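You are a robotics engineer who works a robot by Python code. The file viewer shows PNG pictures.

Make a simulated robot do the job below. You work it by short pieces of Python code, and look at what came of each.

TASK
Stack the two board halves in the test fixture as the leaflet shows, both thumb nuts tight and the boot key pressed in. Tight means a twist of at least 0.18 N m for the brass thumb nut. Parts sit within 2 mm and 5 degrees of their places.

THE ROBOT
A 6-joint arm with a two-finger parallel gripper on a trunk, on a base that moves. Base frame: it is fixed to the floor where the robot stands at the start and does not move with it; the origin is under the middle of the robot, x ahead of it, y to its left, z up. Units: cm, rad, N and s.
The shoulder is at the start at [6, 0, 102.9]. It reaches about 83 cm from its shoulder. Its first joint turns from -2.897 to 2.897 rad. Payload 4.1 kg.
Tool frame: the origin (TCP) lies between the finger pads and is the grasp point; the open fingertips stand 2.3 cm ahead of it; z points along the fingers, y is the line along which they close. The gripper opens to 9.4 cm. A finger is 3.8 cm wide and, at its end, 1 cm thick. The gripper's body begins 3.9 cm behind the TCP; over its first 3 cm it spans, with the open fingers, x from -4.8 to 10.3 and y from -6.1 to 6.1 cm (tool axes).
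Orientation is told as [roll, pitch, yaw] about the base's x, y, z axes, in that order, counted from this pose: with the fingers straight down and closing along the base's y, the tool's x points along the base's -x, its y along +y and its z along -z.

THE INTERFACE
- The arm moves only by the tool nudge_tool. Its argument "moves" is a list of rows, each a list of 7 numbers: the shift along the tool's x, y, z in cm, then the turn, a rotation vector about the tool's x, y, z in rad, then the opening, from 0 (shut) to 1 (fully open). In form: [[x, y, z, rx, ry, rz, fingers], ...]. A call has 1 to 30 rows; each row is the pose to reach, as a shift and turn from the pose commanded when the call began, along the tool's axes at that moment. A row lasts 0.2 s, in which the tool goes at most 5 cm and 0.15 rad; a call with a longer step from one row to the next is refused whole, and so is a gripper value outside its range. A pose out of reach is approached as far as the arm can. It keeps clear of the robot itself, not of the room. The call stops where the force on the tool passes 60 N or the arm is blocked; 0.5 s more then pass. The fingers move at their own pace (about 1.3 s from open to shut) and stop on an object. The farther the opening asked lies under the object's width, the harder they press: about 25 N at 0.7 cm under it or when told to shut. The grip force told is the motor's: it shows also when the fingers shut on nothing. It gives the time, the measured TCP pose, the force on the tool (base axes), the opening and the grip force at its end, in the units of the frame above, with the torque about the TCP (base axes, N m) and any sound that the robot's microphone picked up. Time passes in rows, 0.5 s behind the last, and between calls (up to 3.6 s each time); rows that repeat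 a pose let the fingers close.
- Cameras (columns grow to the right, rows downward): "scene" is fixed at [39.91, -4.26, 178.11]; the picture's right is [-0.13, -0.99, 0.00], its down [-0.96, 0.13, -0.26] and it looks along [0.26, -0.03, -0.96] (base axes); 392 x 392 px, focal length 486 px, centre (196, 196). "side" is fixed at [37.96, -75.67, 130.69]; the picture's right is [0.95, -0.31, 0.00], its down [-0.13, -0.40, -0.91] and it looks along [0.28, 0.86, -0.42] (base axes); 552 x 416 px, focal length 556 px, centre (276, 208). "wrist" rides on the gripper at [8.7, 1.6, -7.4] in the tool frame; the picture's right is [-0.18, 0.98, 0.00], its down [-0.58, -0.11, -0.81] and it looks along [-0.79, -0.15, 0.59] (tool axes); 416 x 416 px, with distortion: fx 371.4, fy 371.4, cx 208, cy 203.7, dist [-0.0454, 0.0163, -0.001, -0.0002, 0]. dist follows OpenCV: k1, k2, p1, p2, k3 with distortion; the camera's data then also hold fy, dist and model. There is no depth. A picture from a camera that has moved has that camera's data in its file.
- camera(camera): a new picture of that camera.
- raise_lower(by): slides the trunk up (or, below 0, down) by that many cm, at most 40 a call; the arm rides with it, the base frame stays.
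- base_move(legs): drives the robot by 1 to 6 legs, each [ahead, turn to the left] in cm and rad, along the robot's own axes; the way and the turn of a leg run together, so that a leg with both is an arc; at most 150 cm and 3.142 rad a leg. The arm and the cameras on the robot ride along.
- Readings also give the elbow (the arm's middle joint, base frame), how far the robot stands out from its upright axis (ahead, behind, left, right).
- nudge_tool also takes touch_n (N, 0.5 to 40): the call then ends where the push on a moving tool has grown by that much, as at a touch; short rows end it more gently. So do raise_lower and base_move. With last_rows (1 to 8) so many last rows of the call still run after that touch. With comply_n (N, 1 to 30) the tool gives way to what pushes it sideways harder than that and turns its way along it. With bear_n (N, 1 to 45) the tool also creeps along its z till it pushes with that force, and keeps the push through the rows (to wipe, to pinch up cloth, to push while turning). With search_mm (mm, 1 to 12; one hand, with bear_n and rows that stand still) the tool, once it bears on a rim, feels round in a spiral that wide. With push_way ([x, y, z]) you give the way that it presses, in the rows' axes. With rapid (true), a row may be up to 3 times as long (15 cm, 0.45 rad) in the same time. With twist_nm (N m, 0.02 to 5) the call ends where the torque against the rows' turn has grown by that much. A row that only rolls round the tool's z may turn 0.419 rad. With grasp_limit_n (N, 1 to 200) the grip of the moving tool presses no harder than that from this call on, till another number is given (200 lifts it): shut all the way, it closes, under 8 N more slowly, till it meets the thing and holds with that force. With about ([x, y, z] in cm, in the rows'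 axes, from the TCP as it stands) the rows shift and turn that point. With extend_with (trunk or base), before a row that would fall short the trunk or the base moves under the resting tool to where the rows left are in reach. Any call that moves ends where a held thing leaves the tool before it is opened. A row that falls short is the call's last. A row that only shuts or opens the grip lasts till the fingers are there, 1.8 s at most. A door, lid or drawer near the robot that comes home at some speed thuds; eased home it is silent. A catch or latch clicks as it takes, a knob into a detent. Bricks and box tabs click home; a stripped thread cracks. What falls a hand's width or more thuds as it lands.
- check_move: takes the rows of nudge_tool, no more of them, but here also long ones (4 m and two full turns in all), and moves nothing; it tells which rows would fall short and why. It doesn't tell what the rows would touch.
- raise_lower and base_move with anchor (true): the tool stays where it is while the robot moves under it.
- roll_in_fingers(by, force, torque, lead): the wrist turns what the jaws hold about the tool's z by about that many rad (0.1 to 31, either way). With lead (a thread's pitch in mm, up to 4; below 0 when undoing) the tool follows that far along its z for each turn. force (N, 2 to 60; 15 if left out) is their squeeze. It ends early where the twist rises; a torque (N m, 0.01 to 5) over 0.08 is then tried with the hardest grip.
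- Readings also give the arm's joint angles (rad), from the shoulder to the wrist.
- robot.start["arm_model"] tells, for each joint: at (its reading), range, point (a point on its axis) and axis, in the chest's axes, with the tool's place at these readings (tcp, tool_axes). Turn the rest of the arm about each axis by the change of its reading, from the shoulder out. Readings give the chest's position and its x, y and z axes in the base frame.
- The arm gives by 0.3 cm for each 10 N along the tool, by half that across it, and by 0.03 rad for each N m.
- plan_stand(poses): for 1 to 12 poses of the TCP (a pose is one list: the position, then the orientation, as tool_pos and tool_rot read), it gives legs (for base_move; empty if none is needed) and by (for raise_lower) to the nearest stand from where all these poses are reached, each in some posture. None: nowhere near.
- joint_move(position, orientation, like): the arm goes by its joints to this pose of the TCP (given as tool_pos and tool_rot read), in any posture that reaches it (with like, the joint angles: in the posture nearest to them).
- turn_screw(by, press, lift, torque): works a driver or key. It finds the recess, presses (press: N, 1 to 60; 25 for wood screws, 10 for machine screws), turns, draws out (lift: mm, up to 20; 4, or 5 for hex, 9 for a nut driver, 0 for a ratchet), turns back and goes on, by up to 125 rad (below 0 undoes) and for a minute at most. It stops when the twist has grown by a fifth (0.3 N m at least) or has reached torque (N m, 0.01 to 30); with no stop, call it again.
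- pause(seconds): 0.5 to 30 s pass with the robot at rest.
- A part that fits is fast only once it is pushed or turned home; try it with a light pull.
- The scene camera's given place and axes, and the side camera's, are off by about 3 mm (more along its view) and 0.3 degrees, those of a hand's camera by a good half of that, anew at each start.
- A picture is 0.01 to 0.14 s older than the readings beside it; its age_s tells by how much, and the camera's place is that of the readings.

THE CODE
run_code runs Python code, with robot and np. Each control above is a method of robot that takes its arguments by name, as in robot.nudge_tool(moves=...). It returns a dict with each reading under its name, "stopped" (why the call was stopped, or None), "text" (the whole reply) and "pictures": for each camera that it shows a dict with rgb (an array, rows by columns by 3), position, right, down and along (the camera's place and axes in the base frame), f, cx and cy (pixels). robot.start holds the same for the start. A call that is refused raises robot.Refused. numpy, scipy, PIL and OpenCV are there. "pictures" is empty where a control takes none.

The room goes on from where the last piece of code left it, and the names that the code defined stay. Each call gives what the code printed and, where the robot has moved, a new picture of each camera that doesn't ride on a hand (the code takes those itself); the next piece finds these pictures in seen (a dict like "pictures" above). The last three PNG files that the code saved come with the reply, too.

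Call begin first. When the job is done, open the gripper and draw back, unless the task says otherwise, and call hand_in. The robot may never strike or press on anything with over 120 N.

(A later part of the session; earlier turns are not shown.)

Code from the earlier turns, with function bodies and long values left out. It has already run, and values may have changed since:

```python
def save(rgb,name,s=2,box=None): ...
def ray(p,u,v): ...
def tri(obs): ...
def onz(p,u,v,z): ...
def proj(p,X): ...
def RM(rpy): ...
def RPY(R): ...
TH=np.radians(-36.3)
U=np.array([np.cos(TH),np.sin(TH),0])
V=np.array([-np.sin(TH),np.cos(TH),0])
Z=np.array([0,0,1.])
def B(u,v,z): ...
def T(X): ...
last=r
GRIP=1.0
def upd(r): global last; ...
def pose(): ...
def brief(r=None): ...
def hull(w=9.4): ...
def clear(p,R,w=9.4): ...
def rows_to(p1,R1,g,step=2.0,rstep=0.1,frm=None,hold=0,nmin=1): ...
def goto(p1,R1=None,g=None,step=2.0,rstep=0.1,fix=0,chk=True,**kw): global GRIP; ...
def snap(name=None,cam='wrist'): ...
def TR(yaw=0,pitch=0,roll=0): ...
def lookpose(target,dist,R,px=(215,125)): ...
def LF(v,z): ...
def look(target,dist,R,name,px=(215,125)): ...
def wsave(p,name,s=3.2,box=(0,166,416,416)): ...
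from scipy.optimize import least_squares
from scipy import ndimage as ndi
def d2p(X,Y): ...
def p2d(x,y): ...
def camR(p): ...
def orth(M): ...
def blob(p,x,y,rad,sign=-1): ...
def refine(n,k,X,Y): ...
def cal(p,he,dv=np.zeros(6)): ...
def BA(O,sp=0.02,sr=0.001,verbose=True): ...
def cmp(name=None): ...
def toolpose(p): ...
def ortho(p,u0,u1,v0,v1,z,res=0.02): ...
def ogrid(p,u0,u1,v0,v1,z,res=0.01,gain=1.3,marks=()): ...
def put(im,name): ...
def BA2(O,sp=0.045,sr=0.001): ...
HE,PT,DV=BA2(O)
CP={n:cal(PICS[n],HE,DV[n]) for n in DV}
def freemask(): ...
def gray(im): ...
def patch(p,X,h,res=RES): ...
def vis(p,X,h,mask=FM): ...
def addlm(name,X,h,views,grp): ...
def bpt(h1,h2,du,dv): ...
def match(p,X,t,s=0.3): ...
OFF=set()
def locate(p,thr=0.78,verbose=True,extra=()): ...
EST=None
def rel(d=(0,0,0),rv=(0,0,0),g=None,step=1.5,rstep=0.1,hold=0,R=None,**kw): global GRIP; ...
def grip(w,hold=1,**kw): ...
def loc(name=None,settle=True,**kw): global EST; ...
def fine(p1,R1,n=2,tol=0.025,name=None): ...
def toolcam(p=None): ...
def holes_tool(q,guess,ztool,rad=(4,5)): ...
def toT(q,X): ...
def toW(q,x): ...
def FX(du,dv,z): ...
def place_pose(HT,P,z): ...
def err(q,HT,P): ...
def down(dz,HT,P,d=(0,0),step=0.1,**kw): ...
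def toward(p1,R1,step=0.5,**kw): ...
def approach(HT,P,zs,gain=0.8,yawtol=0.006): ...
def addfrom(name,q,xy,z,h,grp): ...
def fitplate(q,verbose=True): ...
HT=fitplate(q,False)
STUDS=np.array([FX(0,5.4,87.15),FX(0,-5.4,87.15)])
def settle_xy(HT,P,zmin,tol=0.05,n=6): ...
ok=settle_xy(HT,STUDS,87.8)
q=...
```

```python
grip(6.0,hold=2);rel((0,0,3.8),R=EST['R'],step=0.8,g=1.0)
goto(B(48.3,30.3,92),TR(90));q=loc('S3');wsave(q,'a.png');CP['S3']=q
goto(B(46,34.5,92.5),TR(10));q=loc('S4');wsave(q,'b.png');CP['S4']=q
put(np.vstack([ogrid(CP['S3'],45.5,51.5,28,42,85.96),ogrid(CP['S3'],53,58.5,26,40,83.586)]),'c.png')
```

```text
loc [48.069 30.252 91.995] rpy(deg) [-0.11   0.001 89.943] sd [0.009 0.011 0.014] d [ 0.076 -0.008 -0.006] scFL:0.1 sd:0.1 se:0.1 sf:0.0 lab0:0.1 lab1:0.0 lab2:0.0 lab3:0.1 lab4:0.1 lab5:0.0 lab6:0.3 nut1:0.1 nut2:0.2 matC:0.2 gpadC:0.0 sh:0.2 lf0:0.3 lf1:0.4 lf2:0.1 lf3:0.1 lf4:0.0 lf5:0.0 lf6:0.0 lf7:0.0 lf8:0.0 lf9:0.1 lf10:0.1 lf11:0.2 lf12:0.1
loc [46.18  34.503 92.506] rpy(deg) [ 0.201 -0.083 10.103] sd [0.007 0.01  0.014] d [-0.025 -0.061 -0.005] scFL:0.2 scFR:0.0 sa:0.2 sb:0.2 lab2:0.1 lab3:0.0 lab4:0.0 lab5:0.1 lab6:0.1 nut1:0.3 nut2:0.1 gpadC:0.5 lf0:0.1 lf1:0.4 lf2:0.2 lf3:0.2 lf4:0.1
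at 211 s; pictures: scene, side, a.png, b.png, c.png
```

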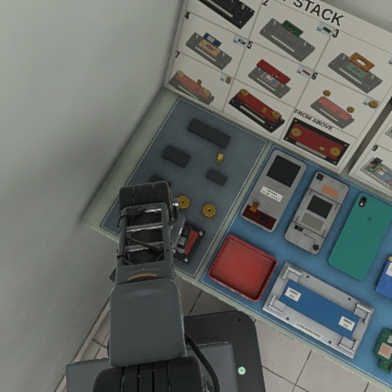

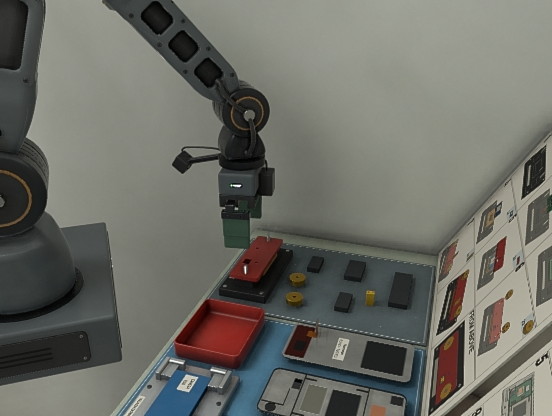

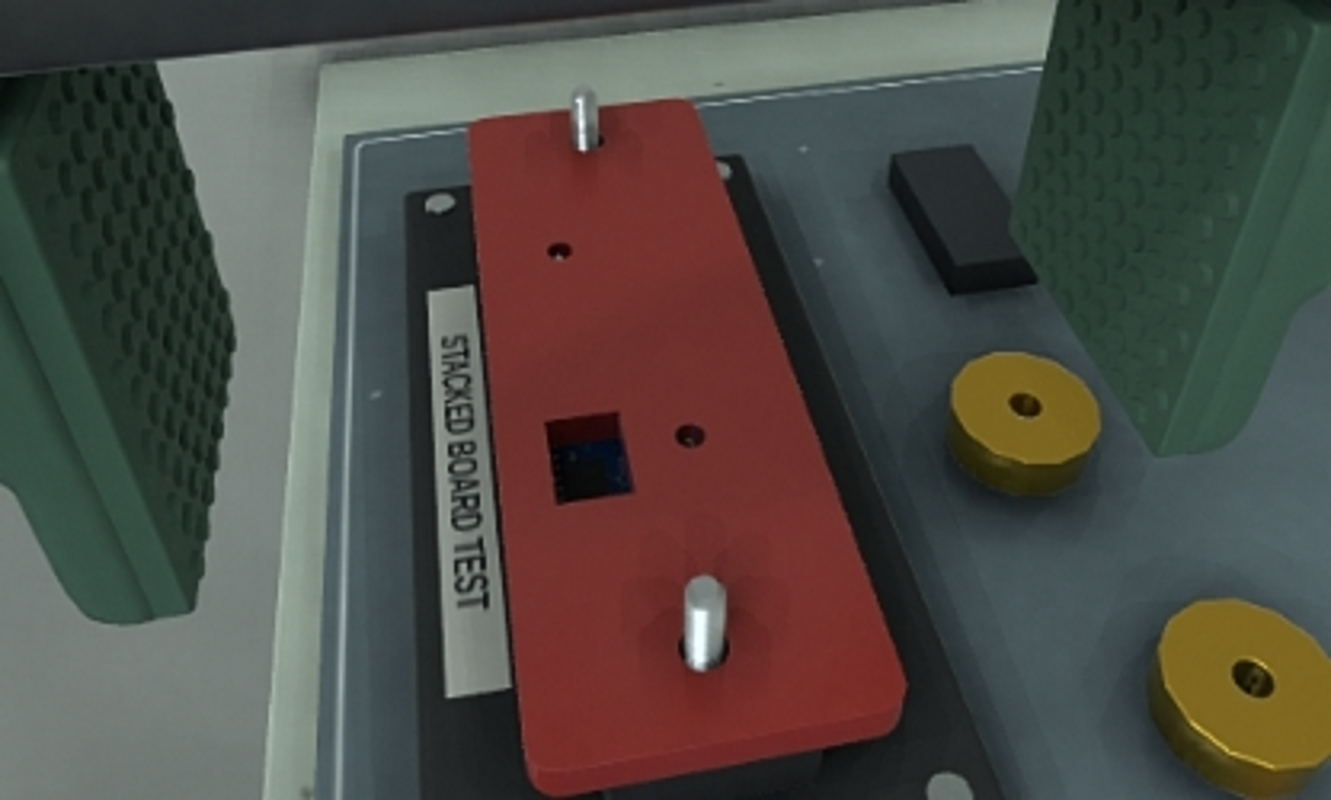

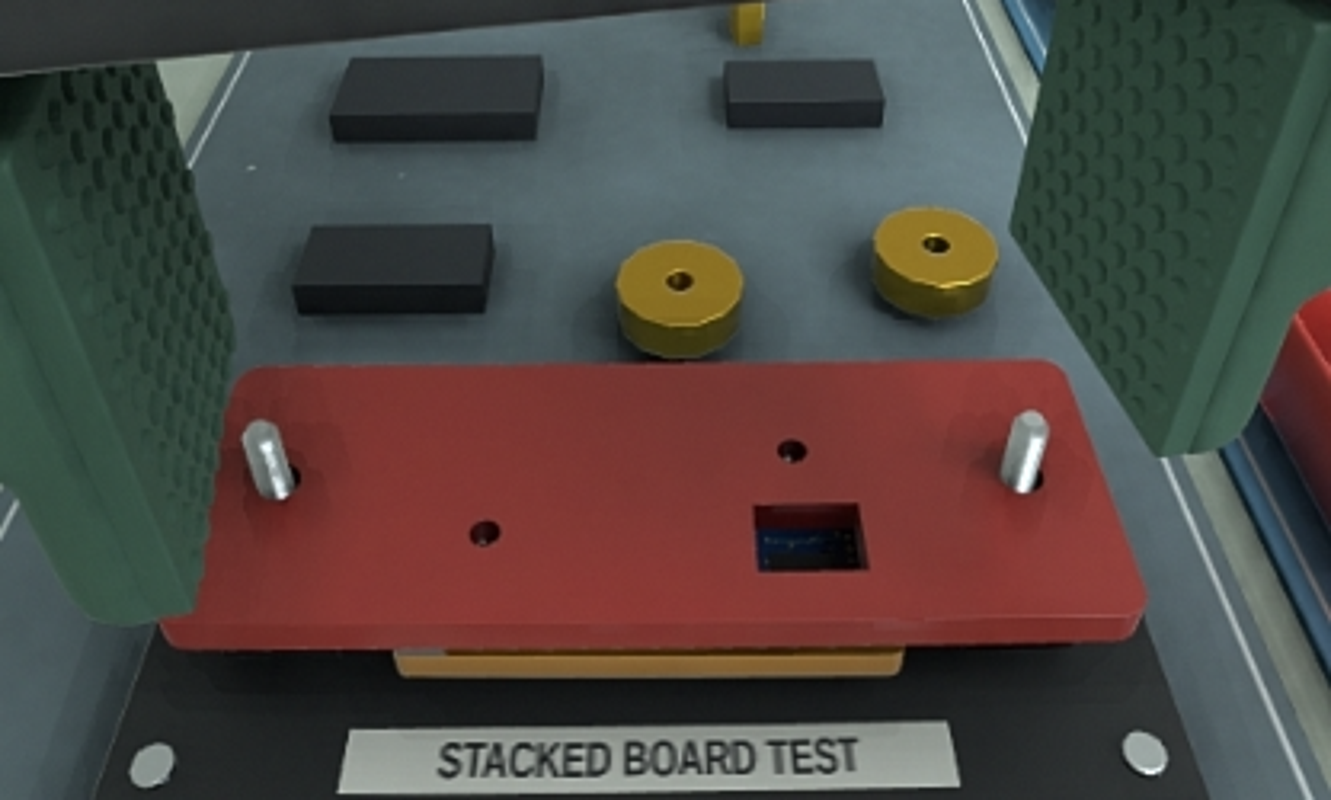

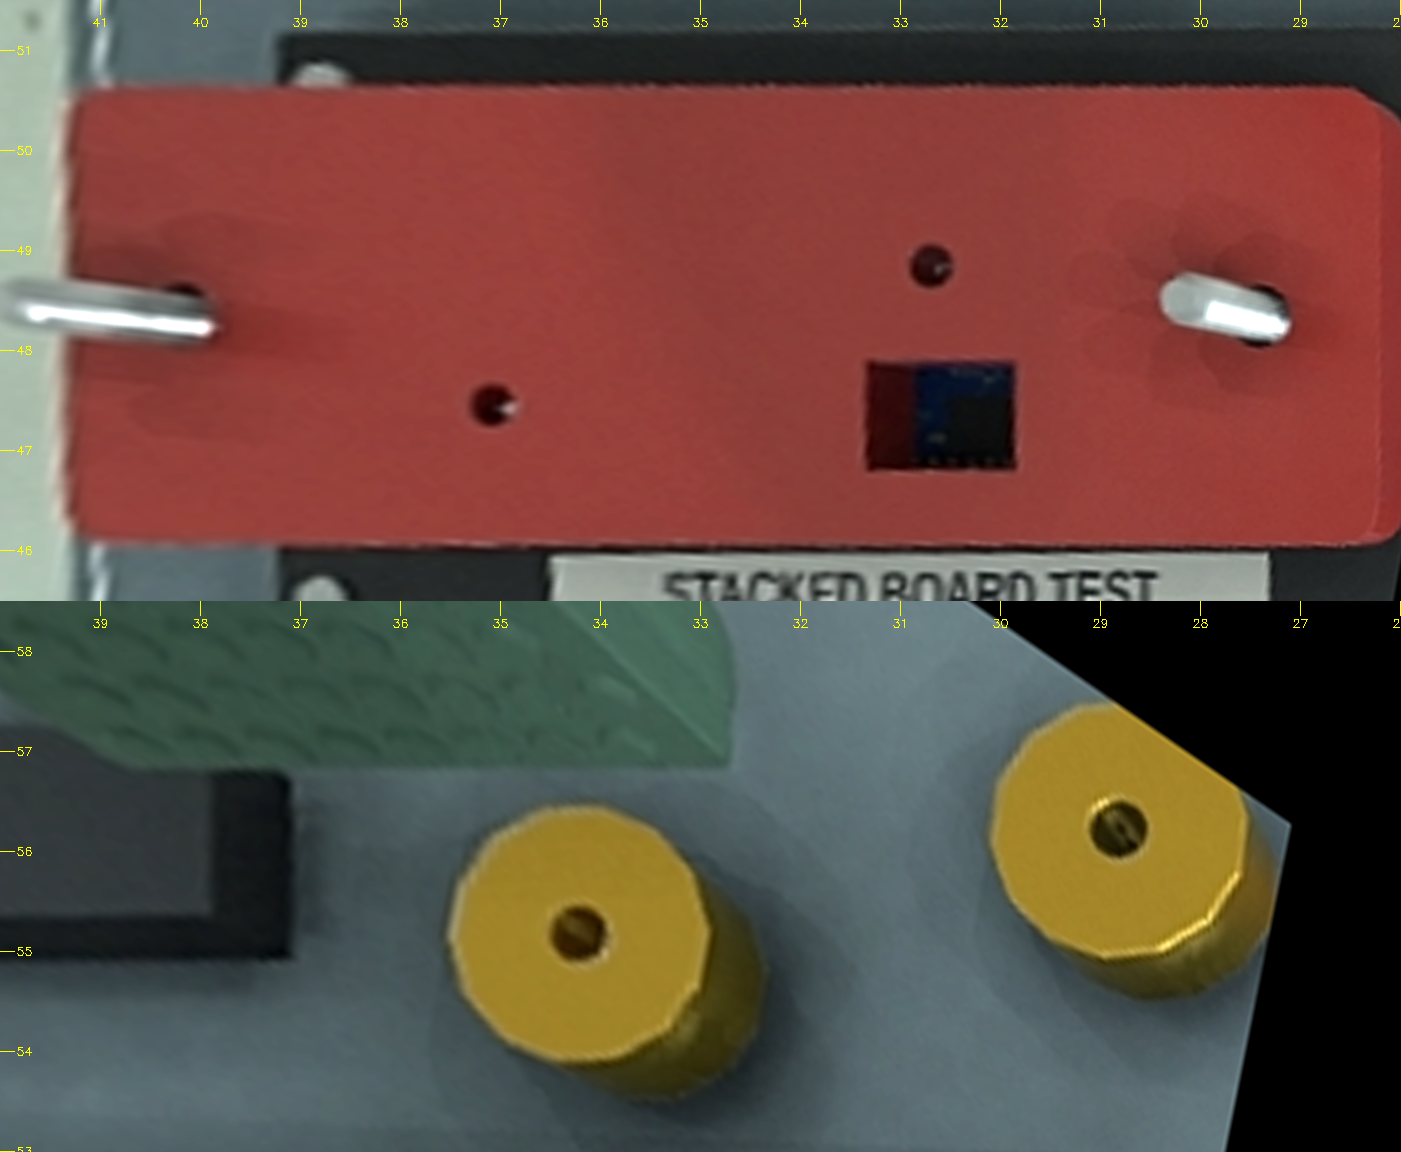

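```python
N2=PT['nut2'].copy();N1=PT['nut1'].copy()
goto(N2+Z*7.5,TR(90),g=4.0/9.4);q=loc()
q=toward(N2+Z*4.2,TR(90))
q=toward(N2+Z*3.0,TR(90),step=0.3);wsave(q,'a.png')
```

```text
loc [56.172 28.809 91.169] rpy(deg) [ 0.256  0.331 89.897] sd [0.016 0.016 0.026] d [-0.029  0.033  0.013] sa:0.2 sb:0.2 sd:0.1 nut1:0.1 nut2:0.2 gpadC:0.2
loc [56.261 28.782 87.776] rpy(deg) [ 0.149 -0.3   89.913] sd [0.013 0.019 0.024] d [-0.019  0.021 -0.038] scBR:0.4 sb:0.1 nut1:0.2 nut2:0.8
loc [56.177 28.784 86.554] rpy(deg) [-0.047  0.068 89.938] sd [0.017 0.025 0.028] d [ 0.03   0.012 -0.044] scBR:0.6 nut1:0.1 nut2:0.6
at 219 s; pictures: scene, side, a.png
```

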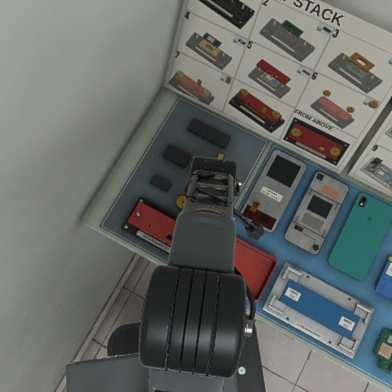

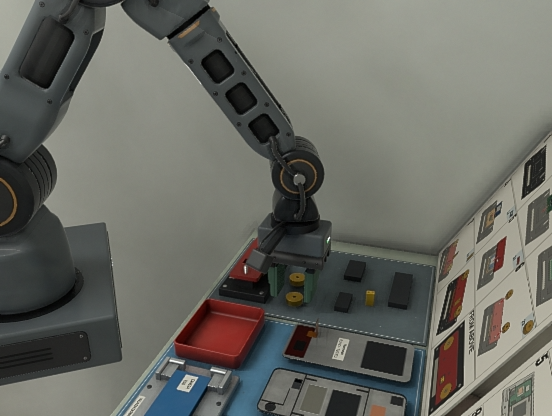

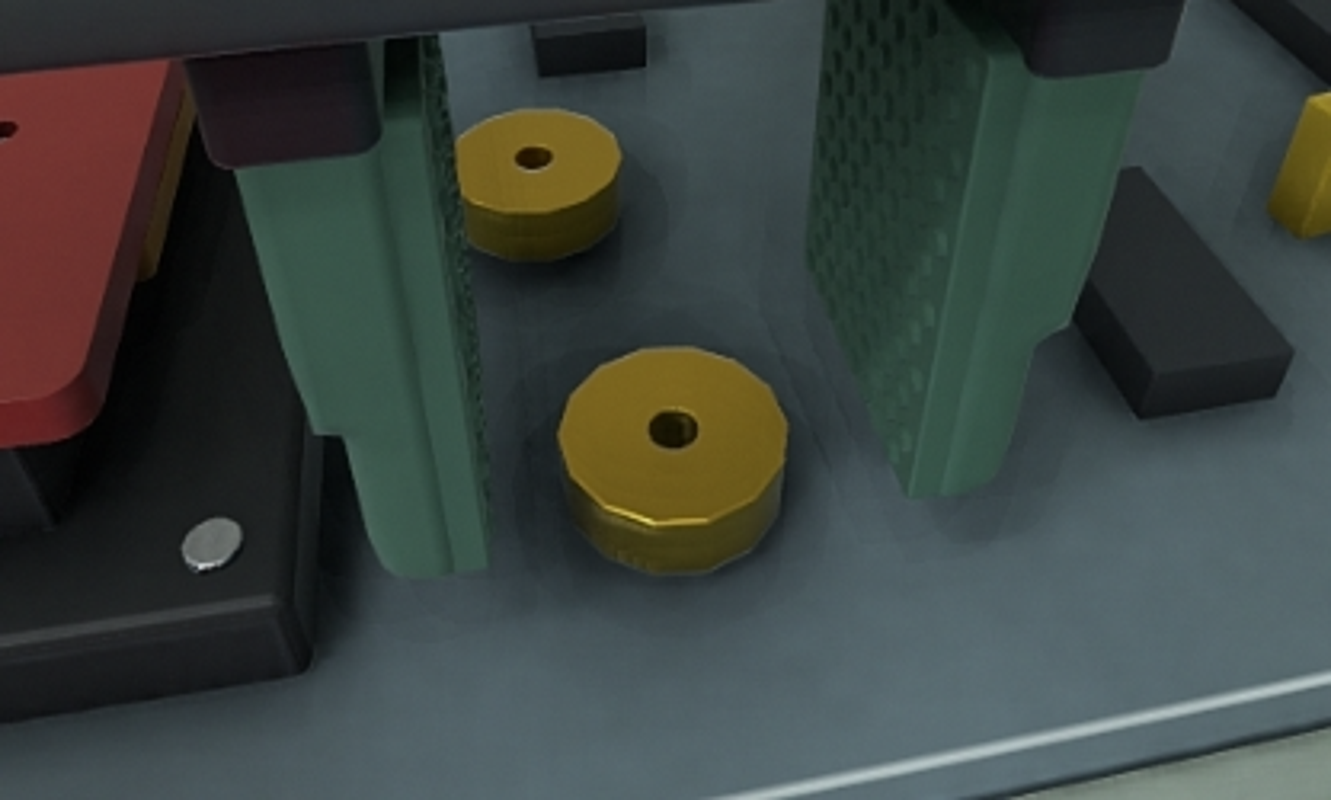

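```python
def nut_top(q,X0,z=None,show=None):
    """fit centre of the nut's top face from the outline (far half) and hole; X0 guess in q's frame, returns centre on plane z"""
    X=np.array(X0,float)
    ax1,ax2=(U,V)
    im=q['rgb'].astype(np.float32);yel=(im[...,0]+im[...,1])/2-im[...,2]
    for it in range(3):
        an=np.linspace(0,2*np.pi,48,endpoint=False);rs=np.arange(0.12,0.45,0.005);E=[]
        for a in an:
            d=np.array([np.cos(a),np.sin(a),0]);px=proj(q,X+rs[:,None]*d)-.5
            v=ndi.map_coordinates(im[...,0],[px[:,1],px[:,0]],order=3);g=np.gradient(ndi.gaussian_filter1d(v,2))
            i=g.argmax();E.append((X+rs[i]*d)[:2])
        E=np.array(E);s=least_squares(lambda a:np.linalg.norm(E-a[:2],axis=1)-a[2],[*X[:2],0.28],loss='cauchy',f_scale=0.015);X[:2]=s.x[:2]
    return X,s.x[2]
X,rr=nut_top(q,N2);print(T(X),rr,toT(q,X))
d=T(X-q['t']);rel((d[0]*.7,d[1]*.7,-0.9),R=q['R'],step=0.25,hold=1);q=loc();X,rr=nut_top(q,X);print(T(X),rr,toT(q,X))
d=T(X-q['t']);rel((d[0]*.6,d[1]*.6,84.96-T(q['t'])[2]),R=q['R'],step=0.25,hold=1);qp=loc('n2_pre');X,rr=nut_top(qp,X);print(T(X),rr,toT(qp,X))
wsave(qp,'a.png')
```

```text
[56.225 28.812 83.586] 0.2772571788247561 [-0.032 -0.046  2.968]
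loc [56.191 28.801 85.722] rpy(deg) [-0.066  0.122 89.872] sd [0.02  0.03  0.033] d [-0.016  0.062 -0.042] scBR:0.7 nut1:0.3 nut2:0.6
[56.224 28.816 83.586] 0.27869174265172625 [-0.019 -0.031  2.136]
loc [56.227 28.859 84.899] rpy(deg) [ 0.038  0.074 89.879] sd [0.011 0.017 0.017] d [-0.019 -0.002 -0.034] scBR:1.1 nut1:0.1 nut2:0.2
[56.213 28.819 83.586] 0.2762283939250338 [0.038 0.013 1.313]
at 222 s; pictures: scene, side, a.png
```

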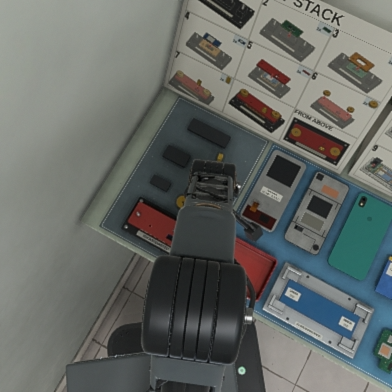

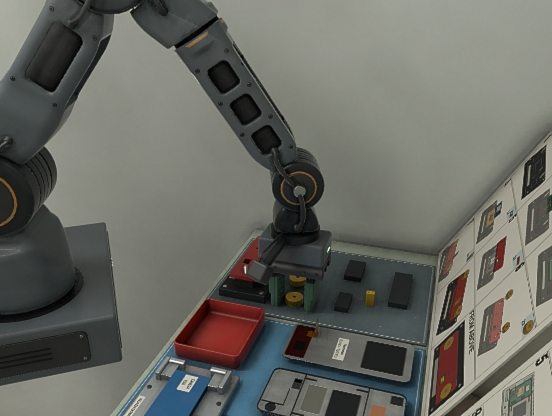

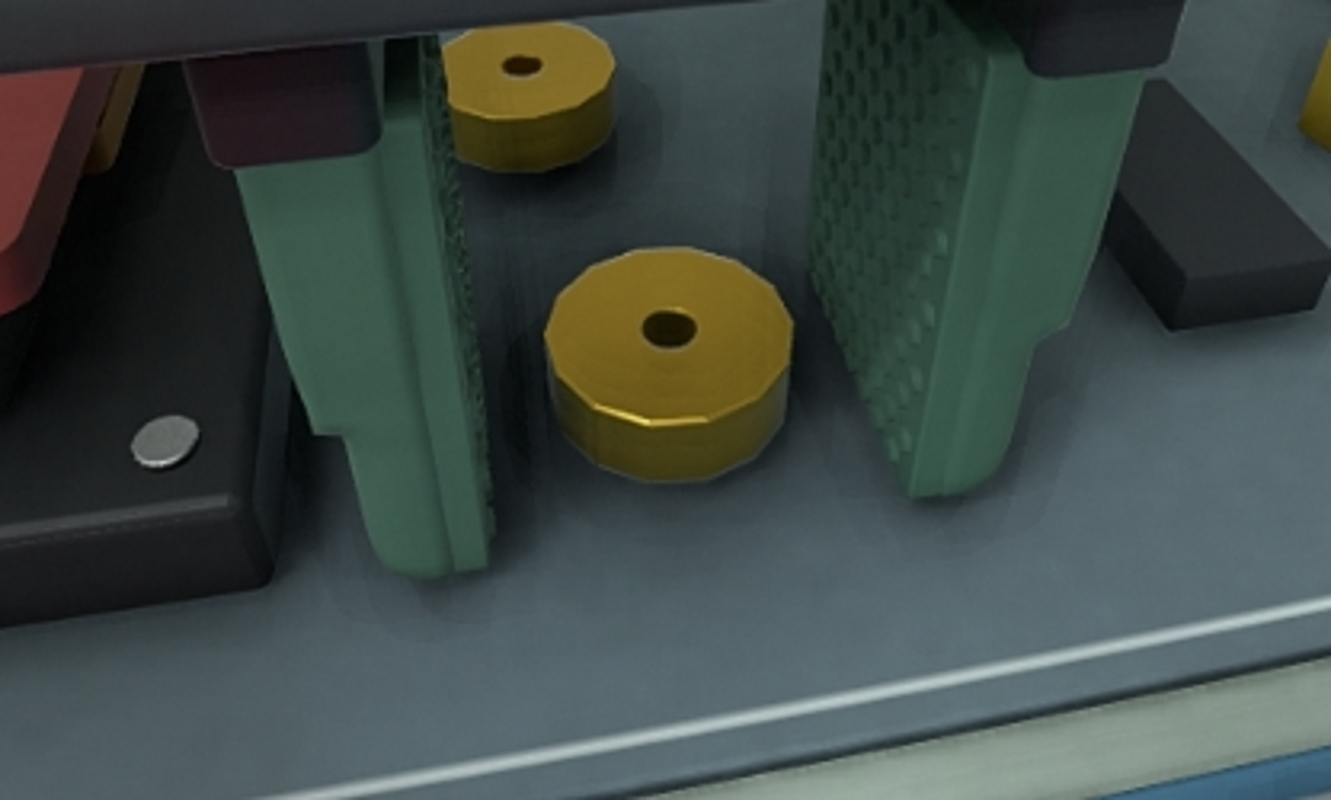

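```python
grip(0,grasp_limit_n=15,hold=3);brief();OFF.add('nut2')
def nut_tool(q,z,x0=(0,0)):
    c=toolcam(q);X,rr=nut_top(c,[*x0,z]);return X,rr
rel((0,0,1.5),step=0.4);rel((0,0,5.2),step=1);brief()
q=loc(verbose=False);NT,rr=nut_tool(q,1.313);print(NT,rr)
SR=STUDS[1].copy()
R1=TR(90);t1=SR-R1@NT;t1[2]=91.6
goto(t1,R1);q=loc();print(T(toW(q,NT)-SR),nut_tool(q,1.313));wsave(q,'a.png')
save(snap(cam='side')['rgb'],'b.png',6,(190,200,310,310))
```

```text
t 223.8 uvz [56.248 28.898 84.92 ] rpy [0.    0.002 1.569] F [-0.4, -0.5, 0.3] M [0.0, -0.04, 0.0] w 2.5 gf 14.8 stop None
t 226.7 uvz [56.328 28.907 91.55 ] rpy [0.    0.002 1.569] F [-0.3, -0.1, -0.4] M [0.02, -0.01, 0.0] w 2.5 gf 14.6 stop None
[0.025 0.019 1.313] 0.27802065652525915
loc [48.365 29.358 91.607] rpy(deg) [-0.042  0.063 89.887] sd [0.01  0.013 0.016] d [-0.072  0.02   0.046] scBR:0.4 sb:0.2 sf:0.1 lab6:0.4 nut1:0.2 sg:0.3 sh:0.2 lf0:0.2 lf1:0.4 lf2:0.1 lf3:0.1 lf4:0.1 lf5:0.4
[ 0.018 -0.104  3.144] (array([0.026, 0.019, 1.313]), np.float64(0.2776637200167436))
at 229 s; pictures: scene, side, a.png, b.png
```

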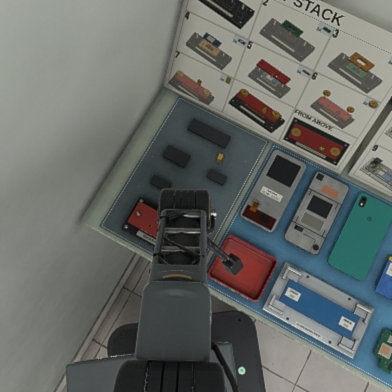

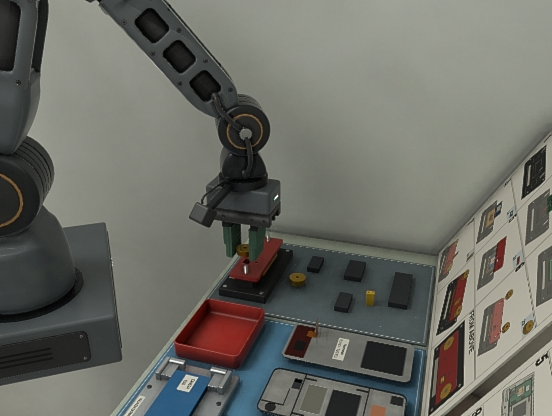

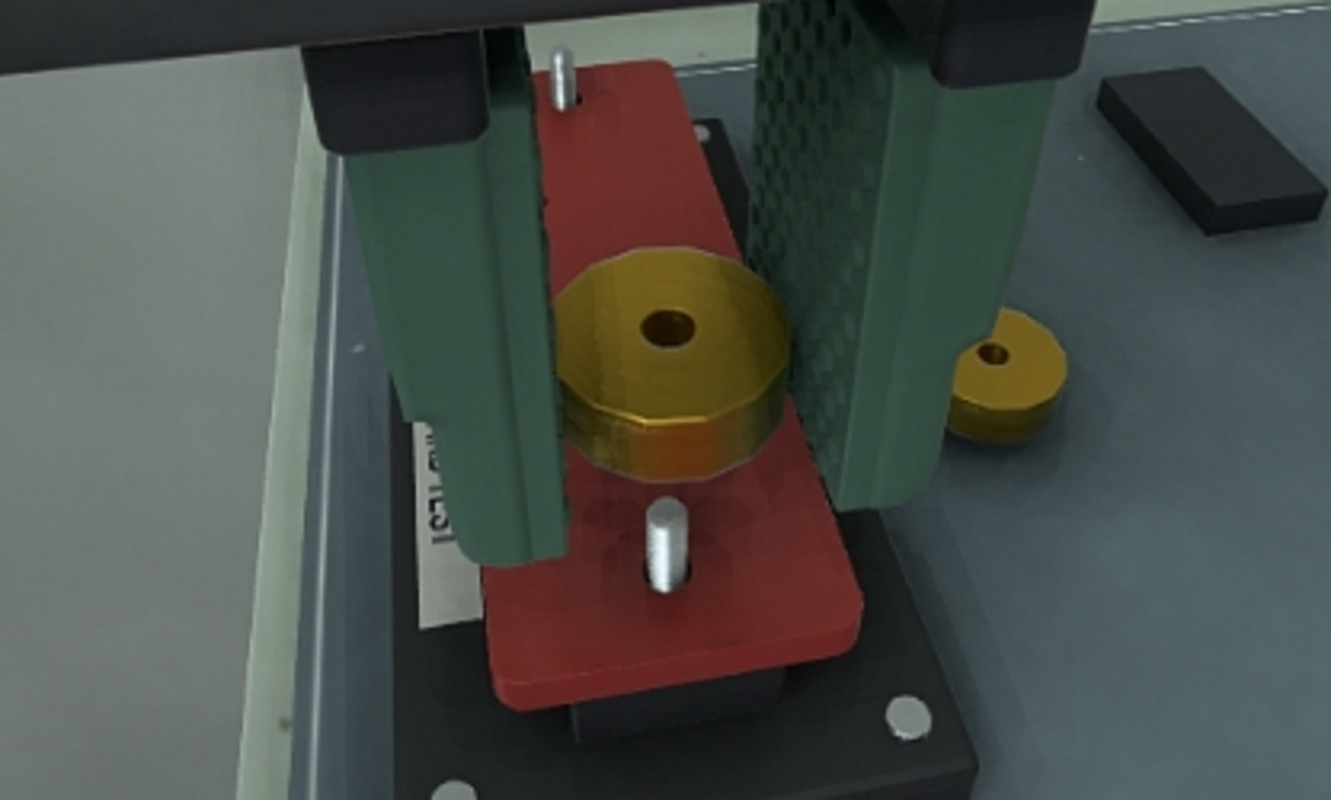

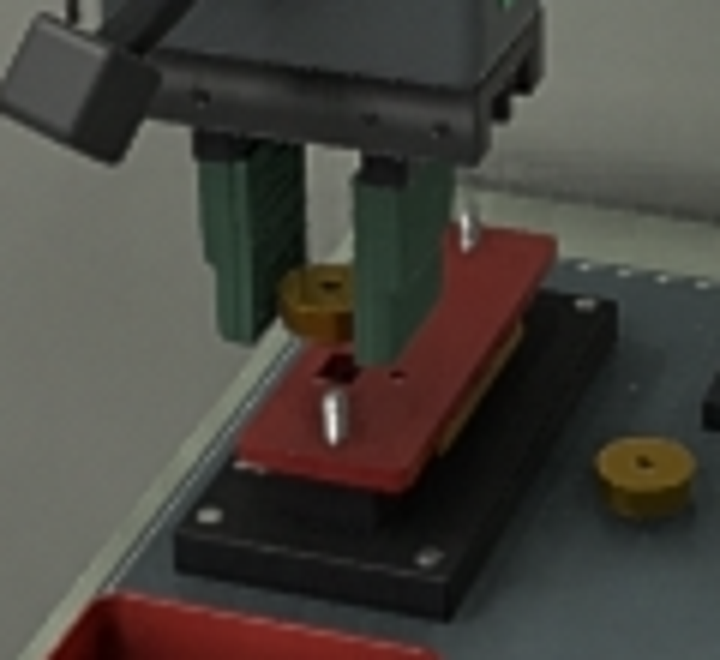

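```python
print(T(onz(q,*d2p(667,508),87.15)),T(SR))
def two(NT,S): 
    return np.array([NT+[-1,0,0],NT+[1,0,0]]),np.array([S+V,S-V])
HT,PP=two(NT,SR)
q=approach(HT,PP,[89.5,89.1,88.8],gain=0.7,yawtol=1)
ok=settle_xy(HT,PP,88.55,tol=0.045);print(ok)
if ok:
    for i in range(10):
        q=down(0.15,HT,PP)
        if last['mean force'][2]>1.5: break
print(nut_tool(EST,1.313));wsave(EST,'a.png');print(last['text'])
```

```text
[48.349 29.455 87.15 ] [48.328 29.436 87.15 ]
z 89.516 err [0.008 0.021 0.012 0.021] yaw 0.12 rp [-0.032  0.038] F [1.1, 0.3, -1.0]
z 89.12 err [0.018 0.012 0.021 0.012] yaw 0.07 rp [-0.069  0.054] F [0.1, -0.3, -0.6]
z 88.801 err [ 0.017 -0.005  0.02  -0.005] yaw 0.09 rp [-0.106  0.061] F [-0.2, 0.2, 0.3]
True
z 88.613 err [ 0.011 -0.003  0.014 -0.003] yaw 0.1 rp [-0.007  0.102] F [-0.178  0.242 -1.1  ] [ 0.277  0.079 -0.45 ] M [-0.02 -0.04  0.03]
z 88.48 err [ 0.011 -0.017  0.014 -0.017] yaw 0.09 rp [-0.001  0.044] F [-0.296  0.403 -0.7  ] [-0.038  0.406 -0.21 ] M [ 0.016 -0.038 -0.01 ]
z 88.344 err [-0.002  0.035  0.002  0.035] yaw 0.12 rp [-0.03   0.094] F [-0.178  0.242 -0.3  ] [ 0.334  0.357 -0.13 ] M [-0.022 -0.004 -0.02 ]
z 88.157 err [-0.01   0.026 -0.006  0.026] yaw 0.09 rp [0.03  0.094] F [ 0.678 -0.247  0.   ] [ 0.37 -0.2  -0.56] M [0.002 0.014 0.   ]
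z 88.038 err [-0.003  0.028  0.001  0.028] yaw 0.12 rp [-0.019  0.081] F [ 0.173 -0.742 -0.5  ] [ 0.006  0.228 -0.55 ] M [-0.02 -0.04  0.  ]
z 87.897 err [0.005 0.024 0.009 0.024] yaw 0.12 rp [-0.041  0.057] F [-0.715  0.467  0.8  ] [-0.249 -0.32  -0.63 ] M [0.01 0.02 0.  ]
z 87.777 err [0.011 0.016 0.015 0.016] yaw 0.11 rp [-0.039  0.095] F [ 0.118 -0.161  0.3  ] [-0.235  0.286 -0.24 ] M [0.052 0.013 0.02 ]
z 87.639 err [-0.017  0.045 -0.012  0.045] yaw 0.15 rp [0.008 0.08 ] F [-1.285 -0.447  1.8  ] [-0.695  0.321  1.55 ] M [-0.004  0.022  0.   ]
(array([0.031, 0.027, 1.313]), np.float64(0.27669514082455643))
time: 243.3
tool_pos: [56.48, -4.89, 88.99]
tool_rot: [0.002, 0.002, 0.935]
wrist_force: [1.0, 0.4, 1.2]
mean force: [-0.37, 0.67, 1.55]
ft_torque: [0.01, 0.02, 0.0]
grip_width: 2.5
gripper_force: 13.9
joint angles: [0.152, 0.213, 0.0, 2.34, -0.003, 0.588, -1.087]
elbow: [34.83, -2.04, 132.69]
trunk travel left (down, up): [-45.9, 13.1]
robot x, y, heading: [18.49, 0.19, 0.0]
stands out: [42.9, 25.8, 27.5, 26.8]
chest position: [18.91, -0.07, 102.81]
chest axes: [[1.0, -0.0021, 0.0001], [0.0021, 1.0, -0.0001], [-0.0001, 0.0001, 1.0]]
at 243 s; pictures: scene, side, a.png
```

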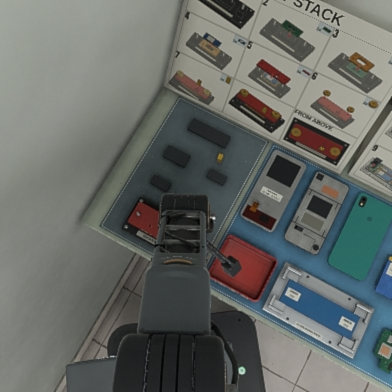

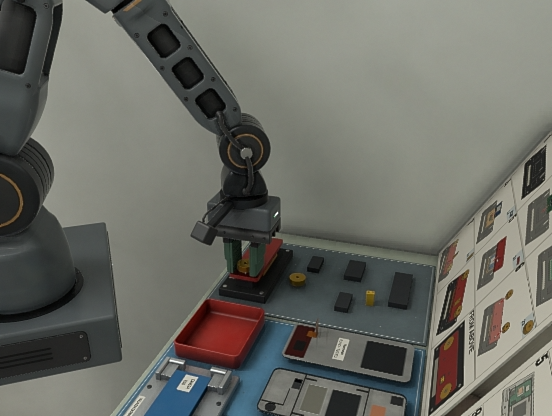

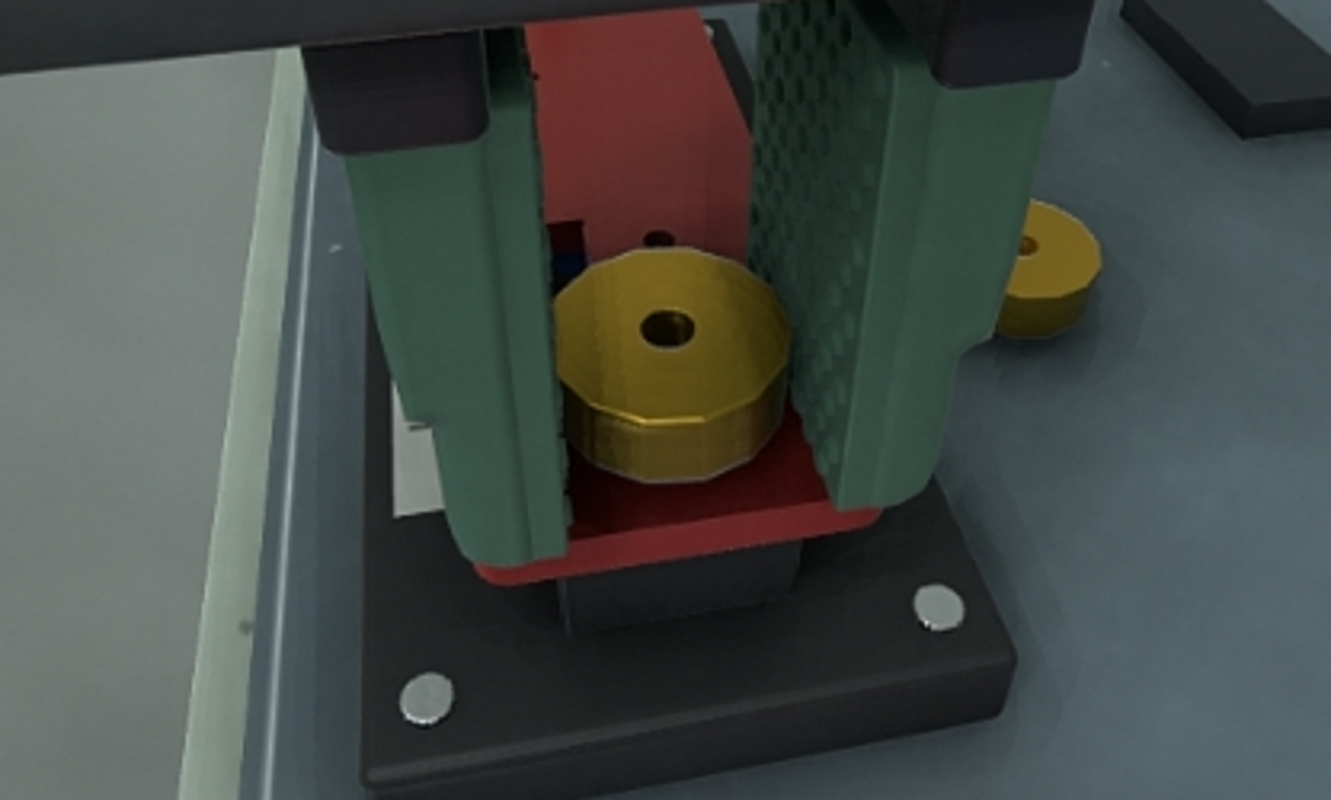

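```python
q=down(0.1,HT,PP,d=(-0.01,0.01))
r=upd(robot.roll_in_fingers(by=3.1,lead=0.8,force=15));print(r['text'])
q=loc();wsave(q,'a.png')
def nut_z(q,S,z0):
    """height of the nut's top on stud S, from where its hole is seen"""
    z=z0
    for i in range(3):
        X,rr=nut_top(q,[S[0],S[1],z]);o=np.array(q['position']);d=X-o
        s=((S[:2]-o[:2])@d[:2])/(d[:2]@d[:2]);Y=o+s*d;z=Y[2]
    return round(z,3),T(Y-S)[:2],round(rr,3)
print(nut_z(q,SR,87.6))
```

```text
z 87.638 err [-0.016  0.045 -0.012  0.045] yaw 0.13 rp [-0.006  0.075] F [-1.    0.01  2.4 ] [ 0.209 -0.454  3.09 ] M [ 0.02  0.04 -0.02]
time: 251.9
tool_pos: [56.41, -4.89, 88.85]
tool_rot: [0.001, 0.002, -2.16]
wrist_force: [0.1, -0.1, 0.7]
mean force: [-0.09, -0.15, 0.95]
ft_torque: [-0.02, 0.02, -0.02]
grip_width: 3.9
gripper_force: 0.1
joint angles: [0.15, 0.216, 0.0, 2.342, 0.002, 0.583, 2.005]
elbow: [35.04, -1.65, 132.57]
trunk travel left (down, up): [-45.9, 13.1]
robot x, y, heading: [18.49, 0.19, 0.0]
stands out: [46.4, 25.8, 27.5, 26.8]
chest position: [18.92, -0.07, 102.81]
chest axes: [[1.0, -0.0021, 0.0], [0.0021, 1.0, 0.0], [0.0, 0.0, 1.0]]
fingers rolled: 3.107
strokes: 2
loc [48.347 29.263 88.886] rpy(deg) [ -0.019   0.059 -87.48 ] sd [0.046 0.015 0.061] d [-0.15  -0.147  0.041] sg:0.1
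(np.float64(87.827), array([ 0.08 , -0.011]), np.float64(0.28))
at 252 s; pictures: scene, side, a.png
```

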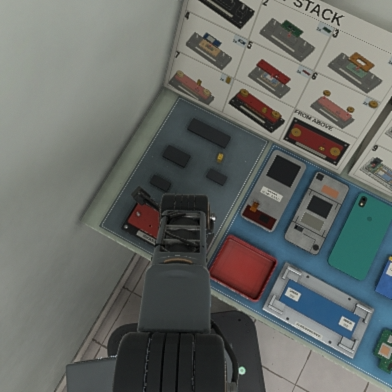

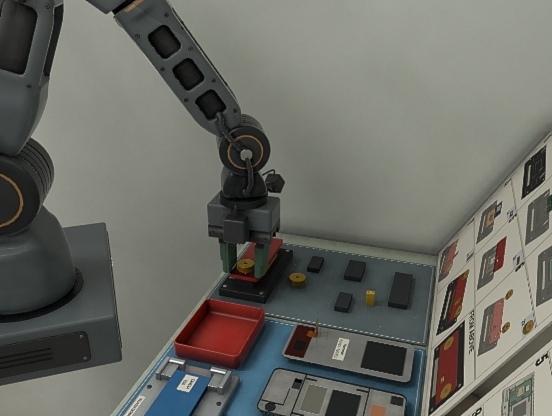

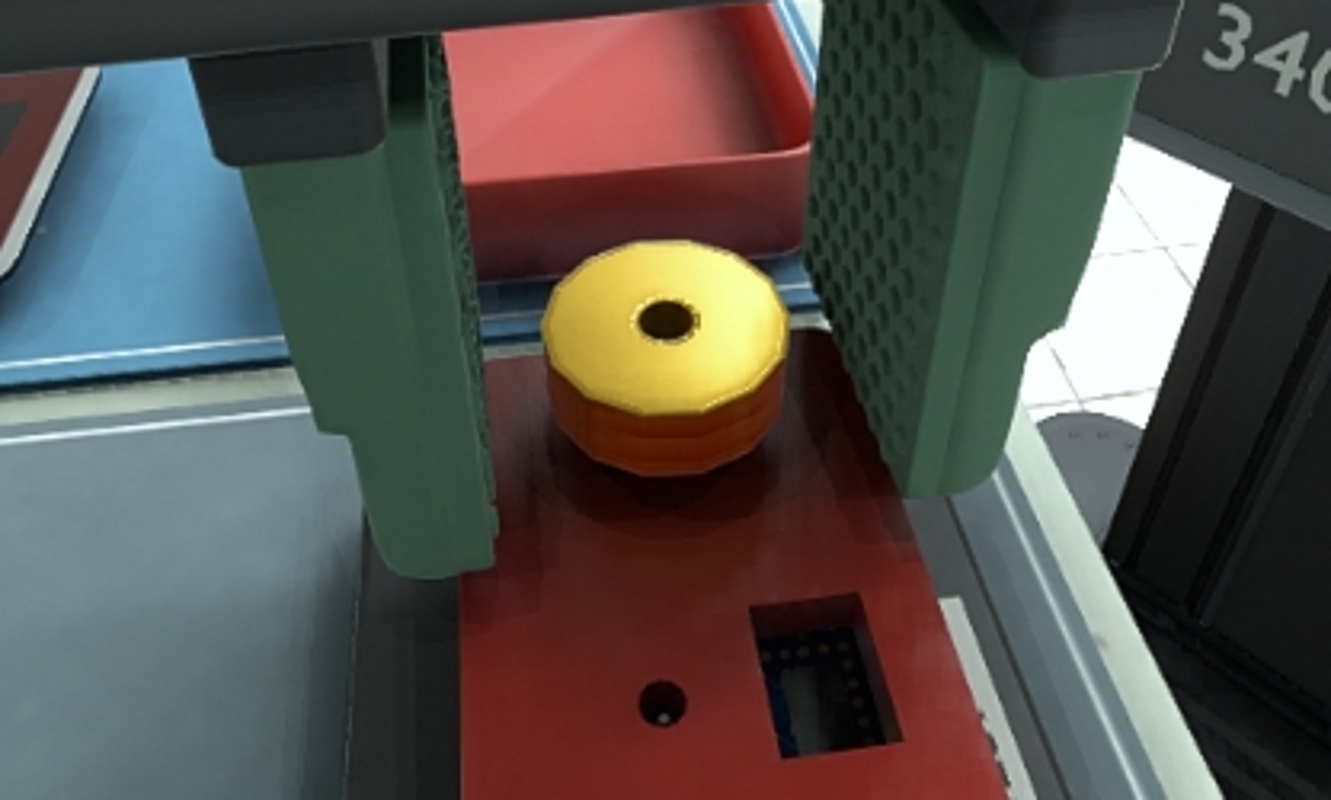

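```python
def roll(a,step=0.35,hold=1,dz=0,**kw):
    n=int(np.ceil(abs(a)/step-1e-9))
    rows=[[0,0,float(dz*i/n),0,0,float(a*i/n),float(GRIP)] for i in range(1,n+1)];rows+=[rows[-1]]*hold
    return upd(robot.nudge_tool(moves=rows,**kw))
def yawdeg(): return (np.degrees(last['tool_rot'][2]-TH)+135)%360-135
GRIP=3.9/9.4
roll(-np.radians(90-yawdeg()));q=loc();print(nut_z(q,SR,87.6));wsave(q,'a.png');brief()
```

```text
loc [48.345 29.405 88.761] rpy(deg) [ 0.258 -0.111 89.958] sd [0.01  0.011 0.017] d [-0.02   0.046 -0.045] scFR:0.2 scBR:0.3 sd:0.3 se:0.1 sg:0.9 lf11:1.0
(np.float64(87.559), array([ 0.02 , -0.004]), np.float64(0.278))
t 255.2 uvz [48.357 29.404 88.81 ] rpy [ 0.004 -0.001  1.573] F [0.1, -0.7, 0.2] M [0.01, -0.01, -0.02] w 3.9 gf 0.0 stop None
at 255 s; pictures: scene, side, a.png
```

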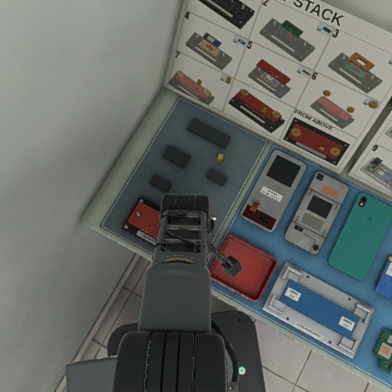

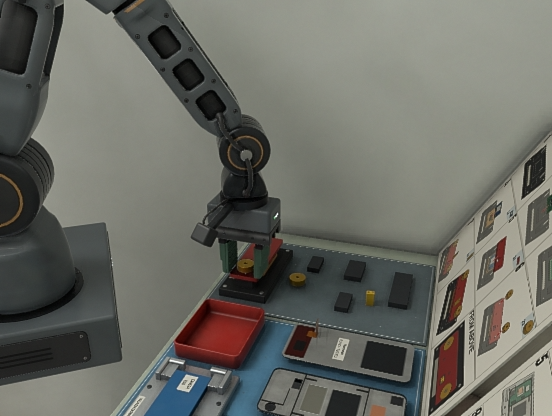

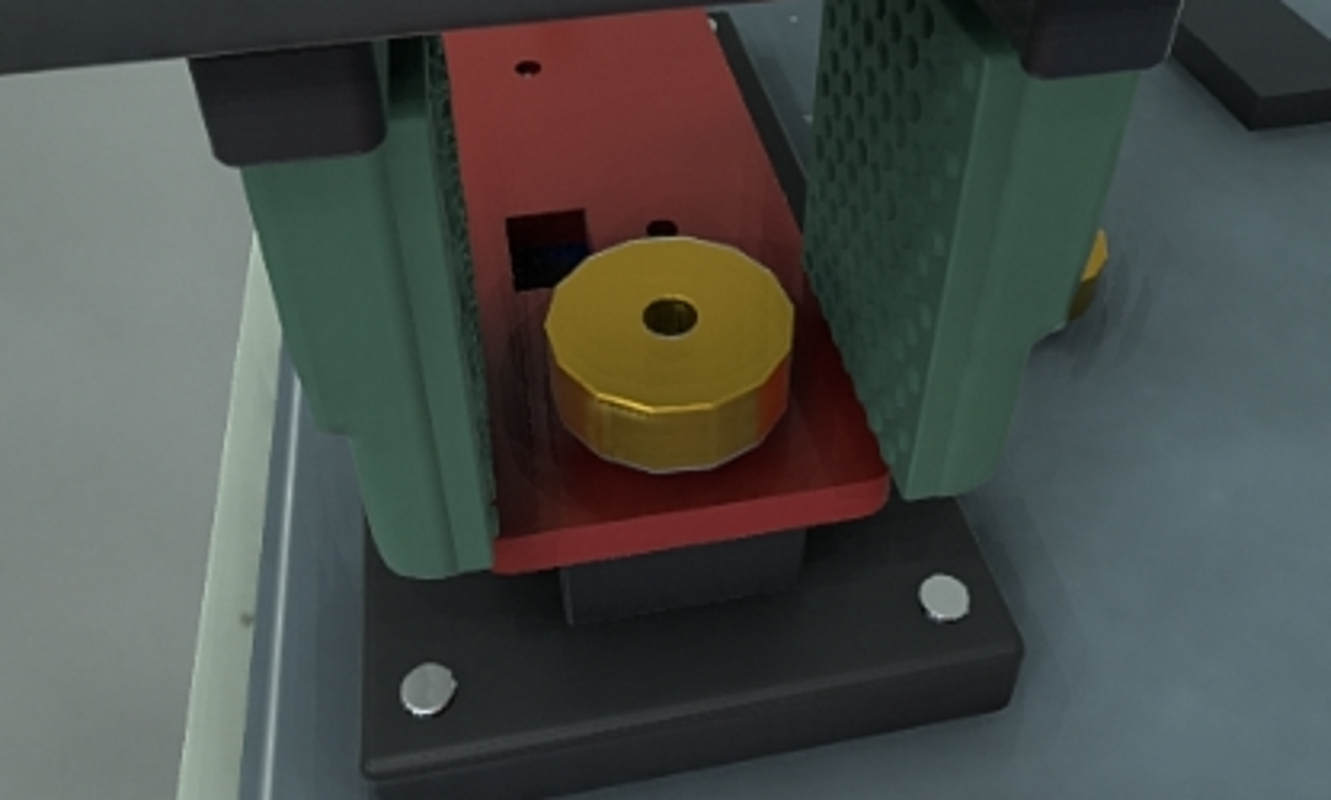

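```python
def stroke(S,z0,force=8,tw=0.12,step=0.2,y0=178,y1=-2,meas=True):
    roll(-np.radians(y0-yawdeg()),hold=0)
    grip(0,grasp_limit_n=force,hold=2);f0=last['wrist_force'];w=last['grip_width'];a0=yawdeg()
    r=roll(np.radians(y0-y1),step=step,hold=0,twist_nm=tw);a1=yawdeg()
    print('turned',round(a0-a1,1),'w',w,r['grip_width'],'F0',f0,'F',r['wrist_force'],'M',r['ft_torque'],r['stopped'],[l for l in r['text'].split('\n') if 'sound' in l or 'twist' in l])
    grip(3.7,hold=1)
    if meas:
        roll(-np.radians(90-yawdeg()));q=loc(verbose=False);print('   nut',nut_z(q,S,z0),'tool',T(q['t']))
    return r
for i in range(2):
    r=stroke(SR,87.5)
    if r['stopped']: break
wsave(EST,'a.png')
```

```text
turned 180.3 w 2.56 2.56 F0 [0.4, -0.2, 0.0] F [-1.1, -0.2, 0.0] M [0.0, -0.01, -0.02] None []
   nut (np.float64(87.521), array([ 0.011, -0.002]), np.float64(0.279)) tool [48.366 29.453 88.773]
turned 180.0 w 2.55 2.58 F0 [-0.1, -1.3, 0.8] F [0.7, -0.9, -1.9] M [0.02, -0.01, 0.01] None []
   nut (np.float64(87.477), array([ 0.01 , -0.002]), np.float64(0.279)) tool [48.336 29.468 88.724]
at 277 s; pictures: scene, side, a.png
```

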